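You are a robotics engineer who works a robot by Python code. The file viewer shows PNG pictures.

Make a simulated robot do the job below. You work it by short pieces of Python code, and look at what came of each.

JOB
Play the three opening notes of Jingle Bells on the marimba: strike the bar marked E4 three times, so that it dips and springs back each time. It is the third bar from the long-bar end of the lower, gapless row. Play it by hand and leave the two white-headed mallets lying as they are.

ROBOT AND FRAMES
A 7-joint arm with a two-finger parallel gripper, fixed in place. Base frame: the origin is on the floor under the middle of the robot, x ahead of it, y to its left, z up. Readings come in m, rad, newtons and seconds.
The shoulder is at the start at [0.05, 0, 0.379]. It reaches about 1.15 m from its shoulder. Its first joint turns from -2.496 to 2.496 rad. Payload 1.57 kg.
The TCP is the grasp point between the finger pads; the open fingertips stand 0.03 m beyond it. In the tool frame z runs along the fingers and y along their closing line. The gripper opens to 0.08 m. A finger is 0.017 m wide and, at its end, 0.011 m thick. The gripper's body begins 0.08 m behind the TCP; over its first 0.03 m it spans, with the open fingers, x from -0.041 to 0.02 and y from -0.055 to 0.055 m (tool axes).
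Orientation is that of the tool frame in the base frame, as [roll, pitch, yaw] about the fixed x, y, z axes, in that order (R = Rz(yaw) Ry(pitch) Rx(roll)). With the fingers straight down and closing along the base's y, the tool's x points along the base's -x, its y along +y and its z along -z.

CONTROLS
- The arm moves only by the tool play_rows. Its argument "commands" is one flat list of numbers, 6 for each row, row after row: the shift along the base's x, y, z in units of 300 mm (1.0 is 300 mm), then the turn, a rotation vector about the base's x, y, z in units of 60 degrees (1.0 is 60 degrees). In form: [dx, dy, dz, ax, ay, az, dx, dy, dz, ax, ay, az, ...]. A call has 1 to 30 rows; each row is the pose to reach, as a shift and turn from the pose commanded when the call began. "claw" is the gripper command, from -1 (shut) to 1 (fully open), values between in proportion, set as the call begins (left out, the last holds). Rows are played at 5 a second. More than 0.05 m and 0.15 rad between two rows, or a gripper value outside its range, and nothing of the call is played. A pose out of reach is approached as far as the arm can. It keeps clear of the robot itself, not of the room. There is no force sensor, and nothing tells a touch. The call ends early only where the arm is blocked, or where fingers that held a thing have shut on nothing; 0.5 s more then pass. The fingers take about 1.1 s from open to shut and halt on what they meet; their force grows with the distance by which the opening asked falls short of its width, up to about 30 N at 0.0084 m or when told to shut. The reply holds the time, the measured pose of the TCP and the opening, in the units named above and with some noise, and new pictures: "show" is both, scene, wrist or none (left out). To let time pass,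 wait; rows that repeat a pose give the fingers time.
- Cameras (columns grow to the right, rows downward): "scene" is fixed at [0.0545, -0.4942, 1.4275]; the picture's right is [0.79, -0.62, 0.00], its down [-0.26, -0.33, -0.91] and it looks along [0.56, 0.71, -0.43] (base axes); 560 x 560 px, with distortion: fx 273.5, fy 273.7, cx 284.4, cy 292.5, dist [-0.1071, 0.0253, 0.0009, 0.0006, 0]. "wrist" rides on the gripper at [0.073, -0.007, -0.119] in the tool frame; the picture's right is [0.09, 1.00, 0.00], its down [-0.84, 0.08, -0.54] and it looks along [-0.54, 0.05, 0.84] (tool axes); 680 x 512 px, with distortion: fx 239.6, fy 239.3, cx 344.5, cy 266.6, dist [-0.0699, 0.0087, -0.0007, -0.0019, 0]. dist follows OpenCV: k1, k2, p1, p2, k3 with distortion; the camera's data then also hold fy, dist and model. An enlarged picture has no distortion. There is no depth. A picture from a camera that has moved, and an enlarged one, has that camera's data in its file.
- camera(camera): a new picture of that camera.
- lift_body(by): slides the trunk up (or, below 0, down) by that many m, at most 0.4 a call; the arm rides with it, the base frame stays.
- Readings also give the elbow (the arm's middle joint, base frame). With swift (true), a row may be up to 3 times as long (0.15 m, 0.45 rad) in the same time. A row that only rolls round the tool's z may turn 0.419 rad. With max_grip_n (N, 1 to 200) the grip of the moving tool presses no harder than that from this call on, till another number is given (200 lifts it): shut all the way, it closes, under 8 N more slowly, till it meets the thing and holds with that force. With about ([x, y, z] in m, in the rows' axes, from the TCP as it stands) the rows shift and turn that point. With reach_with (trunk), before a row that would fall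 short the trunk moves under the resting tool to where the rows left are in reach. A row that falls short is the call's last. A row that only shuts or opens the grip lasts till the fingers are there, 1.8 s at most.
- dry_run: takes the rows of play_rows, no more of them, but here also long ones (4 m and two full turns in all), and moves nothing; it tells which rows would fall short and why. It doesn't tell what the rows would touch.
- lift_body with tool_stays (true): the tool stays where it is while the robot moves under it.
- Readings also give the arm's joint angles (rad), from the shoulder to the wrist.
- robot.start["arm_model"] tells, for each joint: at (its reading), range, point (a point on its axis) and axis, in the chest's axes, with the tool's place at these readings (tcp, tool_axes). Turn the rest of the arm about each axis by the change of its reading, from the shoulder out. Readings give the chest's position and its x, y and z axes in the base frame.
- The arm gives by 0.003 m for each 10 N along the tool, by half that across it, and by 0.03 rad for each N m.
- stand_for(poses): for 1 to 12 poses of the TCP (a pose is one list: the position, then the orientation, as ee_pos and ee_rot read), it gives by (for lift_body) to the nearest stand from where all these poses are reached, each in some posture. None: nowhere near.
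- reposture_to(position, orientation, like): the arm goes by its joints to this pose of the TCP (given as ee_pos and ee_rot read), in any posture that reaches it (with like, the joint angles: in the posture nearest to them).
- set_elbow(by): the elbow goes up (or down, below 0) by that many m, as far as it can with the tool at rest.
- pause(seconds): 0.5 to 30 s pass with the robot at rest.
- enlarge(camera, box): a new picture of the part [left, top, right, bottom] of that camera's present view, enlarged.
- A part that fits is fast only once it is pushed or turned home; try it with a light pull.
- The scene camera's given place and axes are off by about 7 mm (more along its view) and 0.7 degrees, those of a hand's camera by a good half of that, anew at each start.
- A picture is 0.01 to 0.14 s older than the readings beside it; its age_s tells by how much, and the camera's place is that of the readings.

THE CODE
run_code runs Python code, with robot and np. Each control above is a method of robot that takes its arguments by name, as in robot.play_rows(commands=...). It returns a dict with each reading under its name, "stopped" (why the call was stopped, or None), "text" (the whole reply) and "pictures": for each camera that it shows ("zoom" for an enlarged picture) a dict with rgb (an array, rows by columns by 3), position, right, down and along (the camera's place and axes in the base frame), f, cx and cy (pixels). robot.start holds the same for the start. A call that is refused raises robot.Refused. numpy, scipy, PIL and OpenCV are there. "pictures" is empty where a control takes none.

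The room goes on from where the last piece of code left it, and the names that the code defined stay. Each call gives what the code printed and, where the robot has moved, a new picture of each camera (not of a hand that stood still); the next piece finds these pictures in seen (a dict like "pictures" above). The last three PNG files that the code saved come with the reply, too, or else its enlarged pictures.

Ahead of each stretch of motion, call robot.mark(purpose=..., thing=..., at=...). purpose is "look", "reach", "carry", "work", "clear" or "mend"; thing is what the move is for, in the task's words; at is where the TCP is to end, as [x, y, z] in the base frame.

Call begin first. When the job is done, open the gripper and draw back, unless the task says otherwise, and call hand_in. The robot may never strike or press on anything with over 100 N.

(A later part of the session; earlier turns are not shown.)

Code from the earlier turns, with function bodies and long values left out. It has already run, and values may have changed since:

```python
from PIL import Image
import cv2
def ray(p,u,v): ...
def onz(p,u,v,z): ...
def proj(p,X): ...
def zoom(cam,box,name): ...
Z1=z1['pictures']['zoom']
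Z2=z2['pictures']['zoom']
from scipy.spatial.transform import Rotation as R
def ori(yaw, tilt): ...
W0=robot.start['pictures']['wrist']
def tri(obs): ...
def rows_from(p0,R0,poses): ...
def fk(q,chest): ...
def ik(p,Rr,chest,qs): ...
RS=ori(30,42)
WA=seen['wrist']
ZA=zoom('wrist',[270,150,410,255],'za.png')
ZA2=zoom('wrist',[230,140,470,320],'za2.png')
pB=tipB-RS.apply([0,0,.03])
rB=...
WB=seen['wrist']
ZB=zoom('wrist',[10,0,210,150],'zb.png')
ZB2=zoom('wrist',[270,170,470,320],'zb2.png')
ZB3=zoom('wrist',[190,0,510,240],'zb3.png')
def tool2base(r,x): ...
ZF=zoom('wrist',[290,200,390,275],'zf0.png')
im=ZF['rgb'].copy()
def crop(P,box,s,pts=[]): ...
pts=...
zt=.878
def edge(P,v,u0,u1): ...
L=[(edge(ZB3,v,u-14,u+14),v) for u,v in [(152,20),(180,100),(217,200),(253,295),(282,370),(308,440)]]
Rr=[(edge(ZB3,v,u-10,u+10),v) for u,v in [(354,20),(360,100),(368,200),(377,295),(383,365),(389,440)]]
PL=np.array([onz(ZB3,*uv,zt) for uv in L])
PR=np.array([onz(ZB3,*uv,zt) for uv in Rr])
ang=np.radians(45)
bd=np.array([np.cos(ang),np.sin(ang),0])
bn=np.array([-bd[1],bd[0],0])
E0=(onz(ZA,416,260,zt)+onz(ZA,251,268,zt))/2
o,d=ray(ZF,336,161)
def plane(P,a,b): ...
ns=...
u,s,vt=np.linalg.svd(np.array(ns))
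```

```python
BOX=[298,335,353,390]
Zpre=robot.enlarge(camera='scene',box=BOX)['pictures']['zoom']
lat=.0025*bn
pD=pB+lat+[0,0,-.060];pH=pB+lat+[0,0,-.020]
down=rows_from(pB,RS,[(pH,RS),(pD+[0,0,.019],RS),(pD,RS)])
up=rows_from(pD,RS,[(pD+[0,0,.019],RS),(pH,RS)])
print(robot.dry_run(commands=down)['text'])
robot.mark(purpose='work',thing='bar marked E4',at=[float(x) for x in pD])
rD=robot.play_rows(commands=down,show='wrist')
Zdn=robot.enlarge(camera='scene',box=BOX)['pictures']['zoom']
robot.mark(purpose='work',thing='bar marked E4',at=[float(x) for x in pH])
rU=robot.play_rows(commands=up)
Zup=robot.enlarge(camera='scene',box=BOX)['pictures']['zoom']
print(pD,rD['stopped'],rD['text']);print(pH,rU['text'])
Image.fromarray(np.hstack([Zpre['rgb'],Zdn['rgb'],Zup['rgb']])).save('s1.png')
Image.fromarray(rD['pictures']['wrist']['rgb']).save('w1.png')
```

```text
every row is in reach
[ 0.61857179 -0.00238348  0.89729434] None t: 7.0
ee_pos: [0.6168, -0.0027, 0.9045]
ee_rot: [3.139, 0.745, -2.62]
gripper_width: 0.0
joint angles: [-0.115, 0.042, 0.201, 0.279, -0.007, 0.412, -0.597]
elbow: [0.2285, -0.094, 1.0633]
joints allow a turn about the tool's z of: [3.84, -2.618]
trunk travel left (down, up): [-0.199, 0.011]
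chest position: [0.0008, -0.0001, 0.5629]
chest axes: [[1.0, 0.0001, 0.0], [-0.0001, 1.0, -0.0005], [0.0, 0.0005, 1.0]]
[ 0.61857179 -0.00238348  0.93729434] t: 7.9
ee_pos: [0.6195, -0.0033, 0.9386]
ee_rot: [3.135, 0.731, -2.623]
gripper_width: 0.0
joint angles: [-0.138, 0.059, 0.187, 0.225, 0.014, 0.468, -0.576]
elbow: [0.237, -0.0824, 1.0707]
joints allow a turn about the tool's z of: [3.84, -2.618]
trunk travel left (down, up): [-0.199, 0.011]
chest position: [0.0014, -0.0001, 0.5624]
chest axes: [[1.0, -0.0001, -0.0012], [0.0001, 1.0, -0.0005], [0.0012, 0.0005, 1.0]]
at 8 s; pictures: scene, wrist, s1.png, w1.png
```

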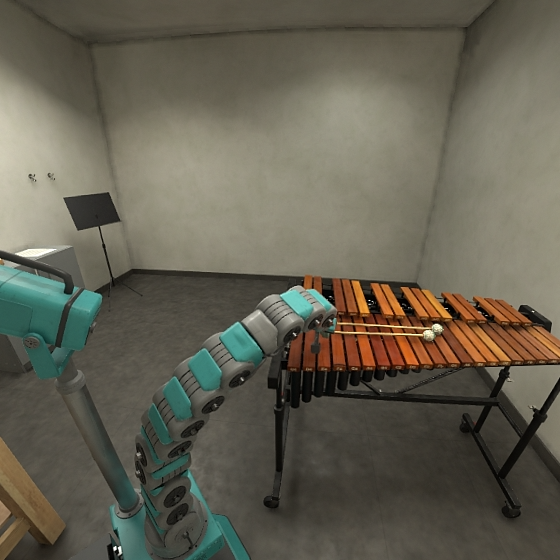

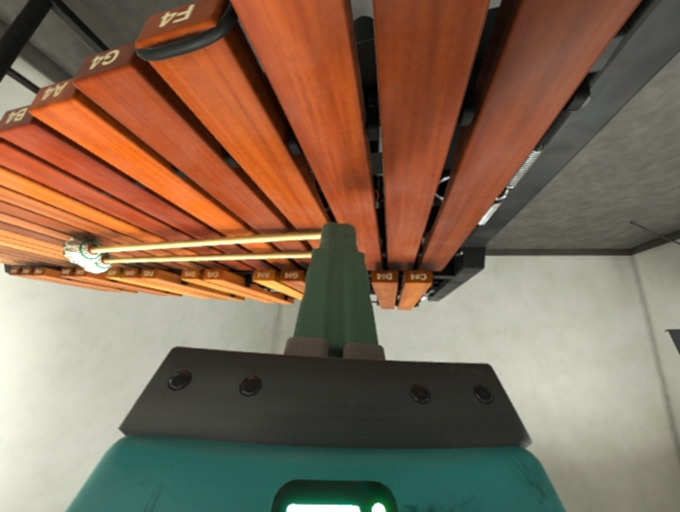

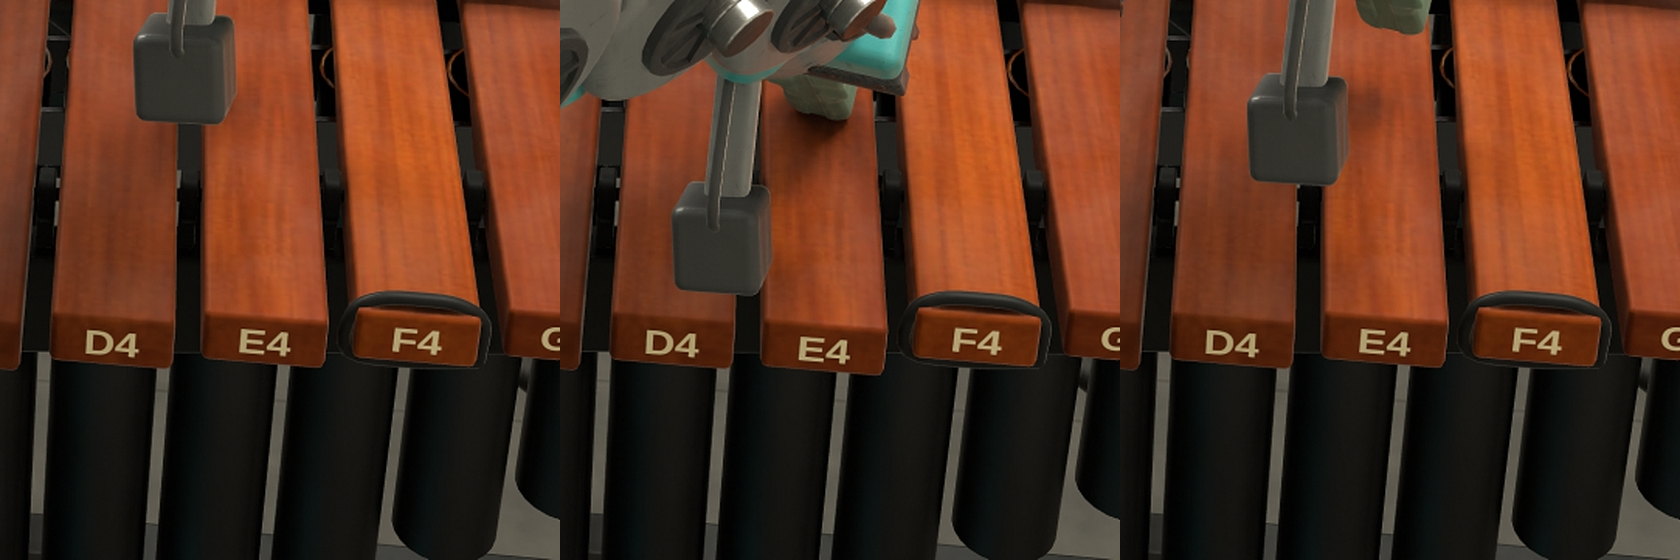

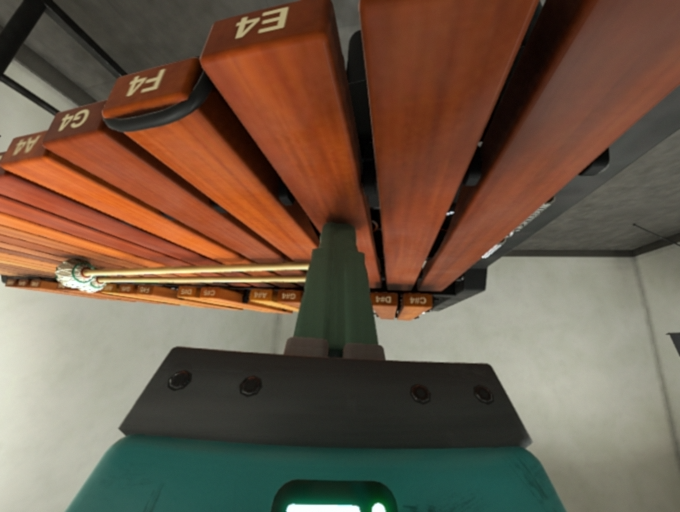

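```python
def shift(A,B,box):
    a=cv2.cvtColor(A['rgb'],cv2.COLOR_RGB2GRAY).astype(np.float32);b=cv2.cvtColor(B['rgb'],cv2.COLOR_RGB2GRAY).astype(np.float32)
    l,t,r_,bt=box;m=25
    res=cv2.matchTemplate(b[t-m:bt+m,l-m:r_+m],a[t:bt,l:r_],cv2.TM_CCOEFF_NORMED)
    y,x=np.unravel_index(res.argmax(),res.shape);c=res[y-1:y+2,x]
    return y-m+.5*(c[0]-c[2])/(c[0]-2*c[1]+c[2])
pxmm=(proj(Zpre,E0-[0,0,.010])-proj(Zpre,E0-[0,0,.009]))[1]
LB={'D4':(80,325,145,358),'E4':(233,325,296,358),'F4':(388,325,447,358)}
def dips(Z): return {k:round(float(shift(Zpre,Z,b)/pxmm),2) for k,b in LB.items()}
print(pxmm,dips(Zdn),dips(Zup))
```

```text
2.596470129948898 {'D4': 0.0, 'E4': 2.98, 'F4': 0.01} {'D4': 0.0, 'E4': 0.01, 'F4': -0.03}
at 8 s; pictures: none, as the robot has not moved
```

```python
pD2=pD+[0,0,.0015];mid=(pD2+pH)/2
down=rows_from(pH,RS,[(mid,RS),(pD2,RS)]);up=rows_from(pD2,RS,[(mid,RS),(pH,RS)])
log=[]
for k in range(2):
    robot.mark(purpose='work',thing='bar marked E4',at=[float(x) for x in pD2])
    a=robot.play_rows(commands=down)
    Za=robot.enlarge(camera='scene',box=BOX)['pictures']['zoom'];log.append((a,Za))
    if a['stopped']: break
    robot.mark(purpose='work',thing='bar marked E4',at=[float(x) for x in pH])
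    b=robot.play_rows(commands=up)
    Zb=robot.enlarge(camera='scene',box=BOX)['pictures']['zoom'];log.append((b,Zb))
    if b['stopped']: break
for a,Z in log: print(a['t'],a['stopped'],a['ee_pos'],dips(Z))
Image.fromarray(np.hstack([Z['rgb'][:420,30:500] for a,Z in log])).save('s2.png')
```

```text
8.6 None [0.6174, -0.0024, 0.9041] {'D4': 0.0, 'E4': 2.98, 'F4': 0.0}
9.4 None [0.6194, -0.0019, 0.9382] {'D4': 0.0, 'E4': 0.0, 'F4': -0.02}
10.0 None [0.6176, -0.0042, 0.9049] {'D4': 0.0, 'E4': 1.8, 'F4': 0.01}
10.9 None [0.617, -0.0047, 0.9384] {'D4': 0.0, 'E4': 0.0, 'F4': -0.02}
at 11 s; pictures: scene, wrist, s2.png
```

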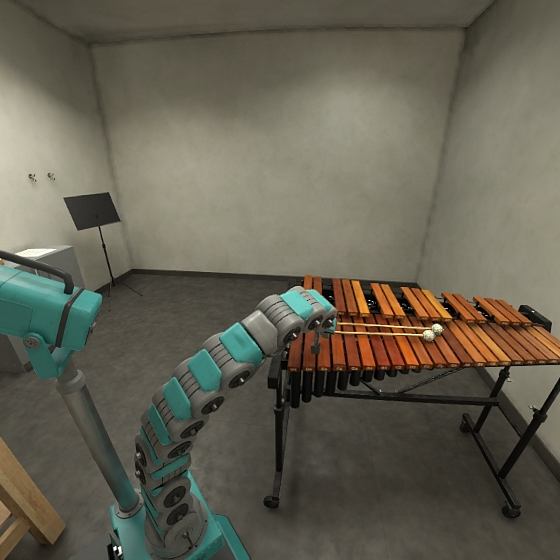

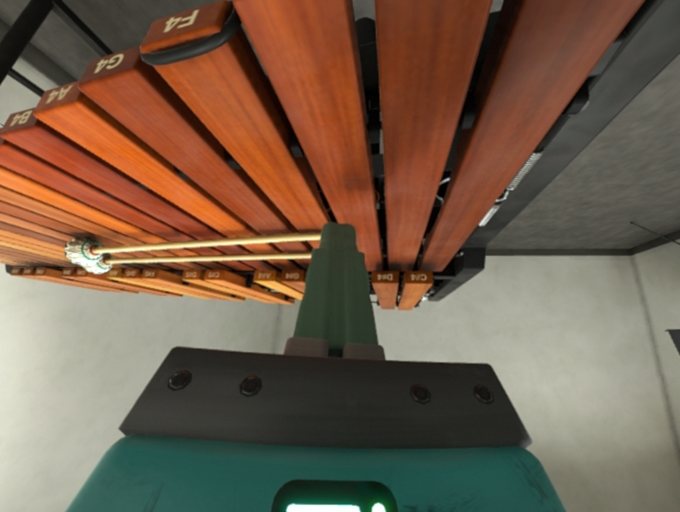

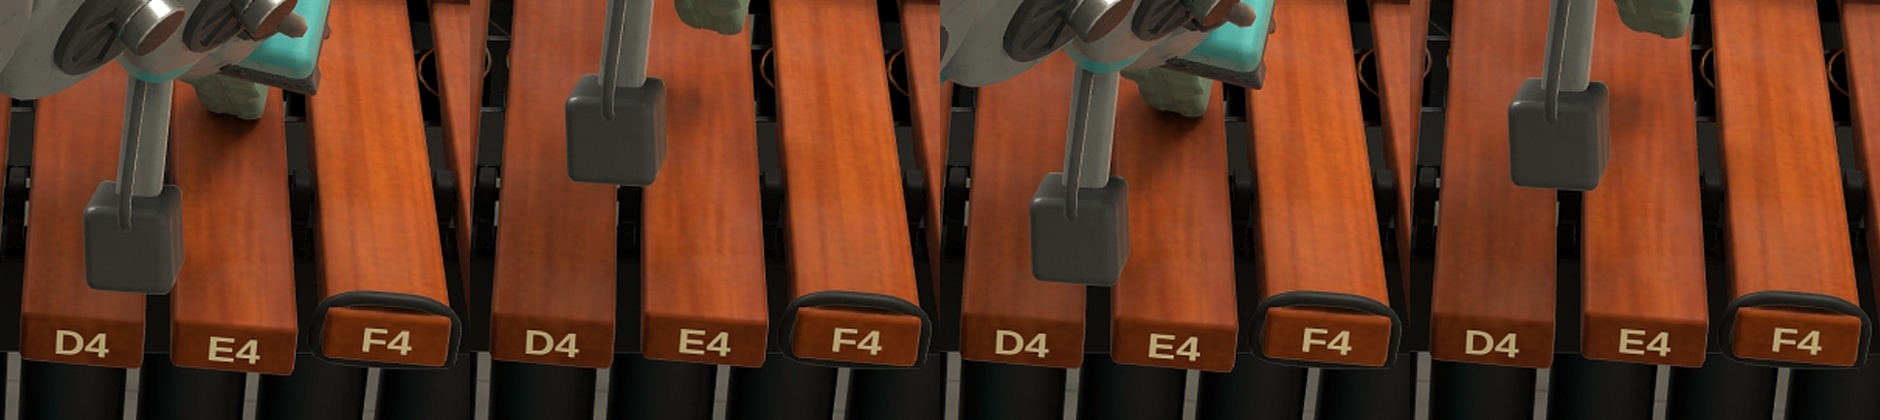

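```python
for a,Z in [(rD,Zdn),log[0],log[2]]:
    q=np.array(a['joint angles']);p,Rq,_=fk(q,np.array([.001,0,.5625]))
    print(a['t'],'age',Z['age_s'],a['ee_pos'],a['ee_rot'],'tip',tool2base(a,[.0085,0,.03]).round(4),q,a['chest position'],a['chest axes'][0],'fk tip',(p+Rq.apply([.0085,0,.03])).round(4),'hand shift in picture px',round(float(shift(Zdn,Z,(115,200,210,292))),2))
```

```text
7.0 age 0.071 [0.6168, -0.0027, 0.9045] [3.139, 0.745, -2.62] tip [0.629  0.0044 0.8767] [-0.115  0.042  0.201  0.279 -0.007  0.412 -0.597] [0.0008, -0.0001, 0.5629] [1.0, 0.0001, 0.0] fk tip [0.6047 0.0285 0.8294] hand shift in picture px -0.03
8.6 age 0.067 [0.6174, -0.0024, 0.9041] [3.141, 0.744, -2.619] tip [0.6296 0.0046 0.8763] [-0.117  0.042  0.201  0.278 -0.007  0.414 -0.595] [0.0011, -0.0002, 0.5628] [1.0, 0.0, -0.0005] fk tip [0.6044 0.0294 0.83  ] hand shift in picture px -0.82
10.0 age 0.13 [0.6176, -0.0042, 0.9049] [3.139, 0.744, -2.62] tip [0.6298 0.0029 0.8771] [-0.117  0.044  0.201  0.276 -0.007  0.415 -0.597] [0.001, -0.0002, 0.5628] [1.0, 0.0, -0.0003] fk tip [0.6065 0.0285 0.8291] hand shift in picture px -9.52
at 11 s; pictures: none, as the robot has not moved
```

```python
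pE=np.array([.46,-.125,.985])
N=7;poses=[]
for i in range(1,N+1):
    u=i/N;s=.5*u+.5*(3*u*u-2*u**3)
    p=pH+(pE-pH)*s;p[2]=pH[2]+(pE[2]-pH[2])*(1-(1-s)**2)
    poses.append((p,RS))
cmd=rows_from(pH,RS,poses)
d=robot.dry_run(commands=cmd);print(d['text'])
if 'every row' in d['text']:
    robot.mark(purpose='clear',thing='bar marked E4',at=[float(x) for x in pE])
    rE=robot.play_rows(commands=cmd,claw=1);print(rE['stopped'],rE['text'])
ZE=robot.enlarge(camera='scene',box=[250,240,560,550])['pictures']['zoom']
ZE1=robot.enlarge(camera='scene',box=[270,260,400,390])['pictures']['zoom']
Image.fromarray(np.vstack([np.hstack([Z2['rgb'],ZE['rgb']])[:300],np.hstack([Z1['rgb'],ZE1['rgb']])])).save('end.png')
```

```text
every row is in reach
None t: 13.5
ee_pos: [0.46, -0.1261, 0.9871]
ee_rot: [3.134, 0.732, -2.625]
gripper_width: 0.0795
joint angles: [0.002, -0.031, 0.272, 0.223, -0.126, 0.571, -0.705]
elbow: [0.1001, -0.1553, 1.0768]
joints allow a turn about the tool's z of: [4.014, -2.967]
trunk travel left (down, up): [-0.199, 0.011]
chest position: [0.0009, -0.0004, 0.5625]
chest axes: [[1.0, 0.0, -0.0002], [0.0, 1.0, 0.0], [0.0002, 0.0, 1.0]]
at 14 s; pictures: scene, wrist, end.png
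```

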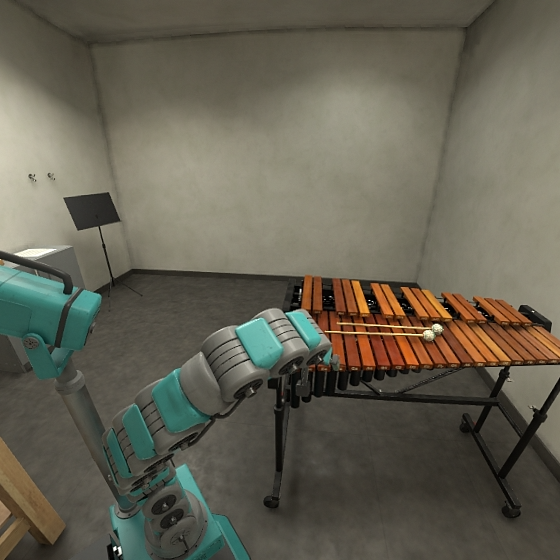

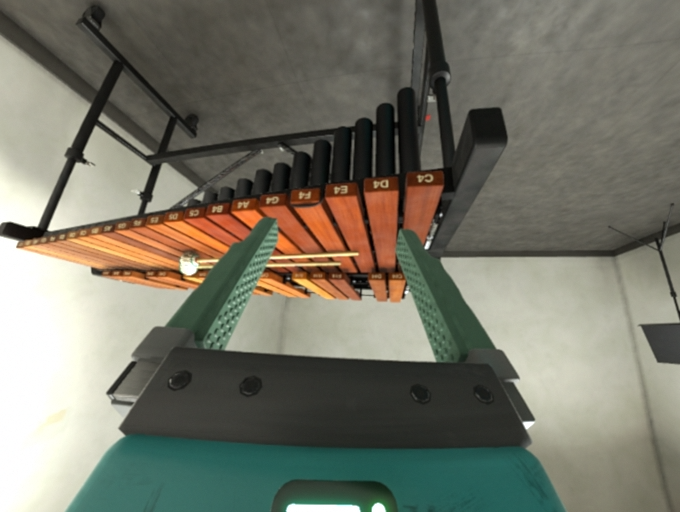

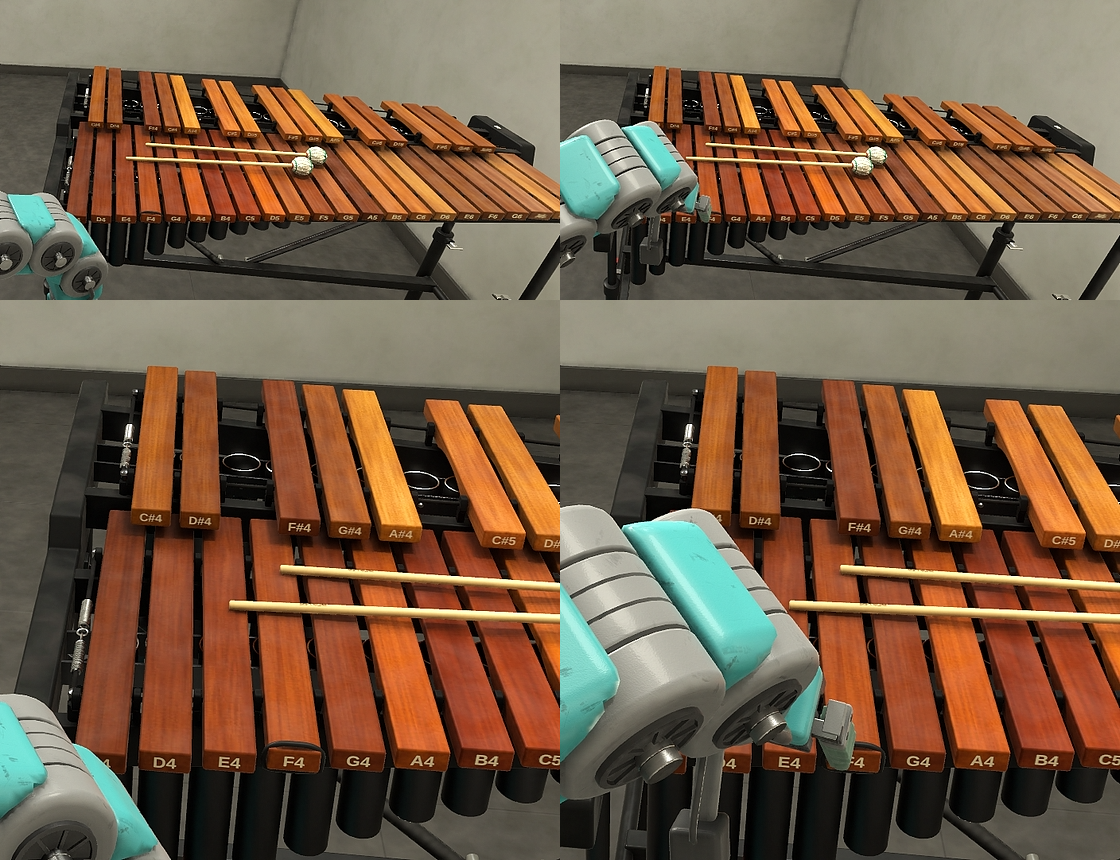

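Request:
hand_in()

```text
Handed in.
```

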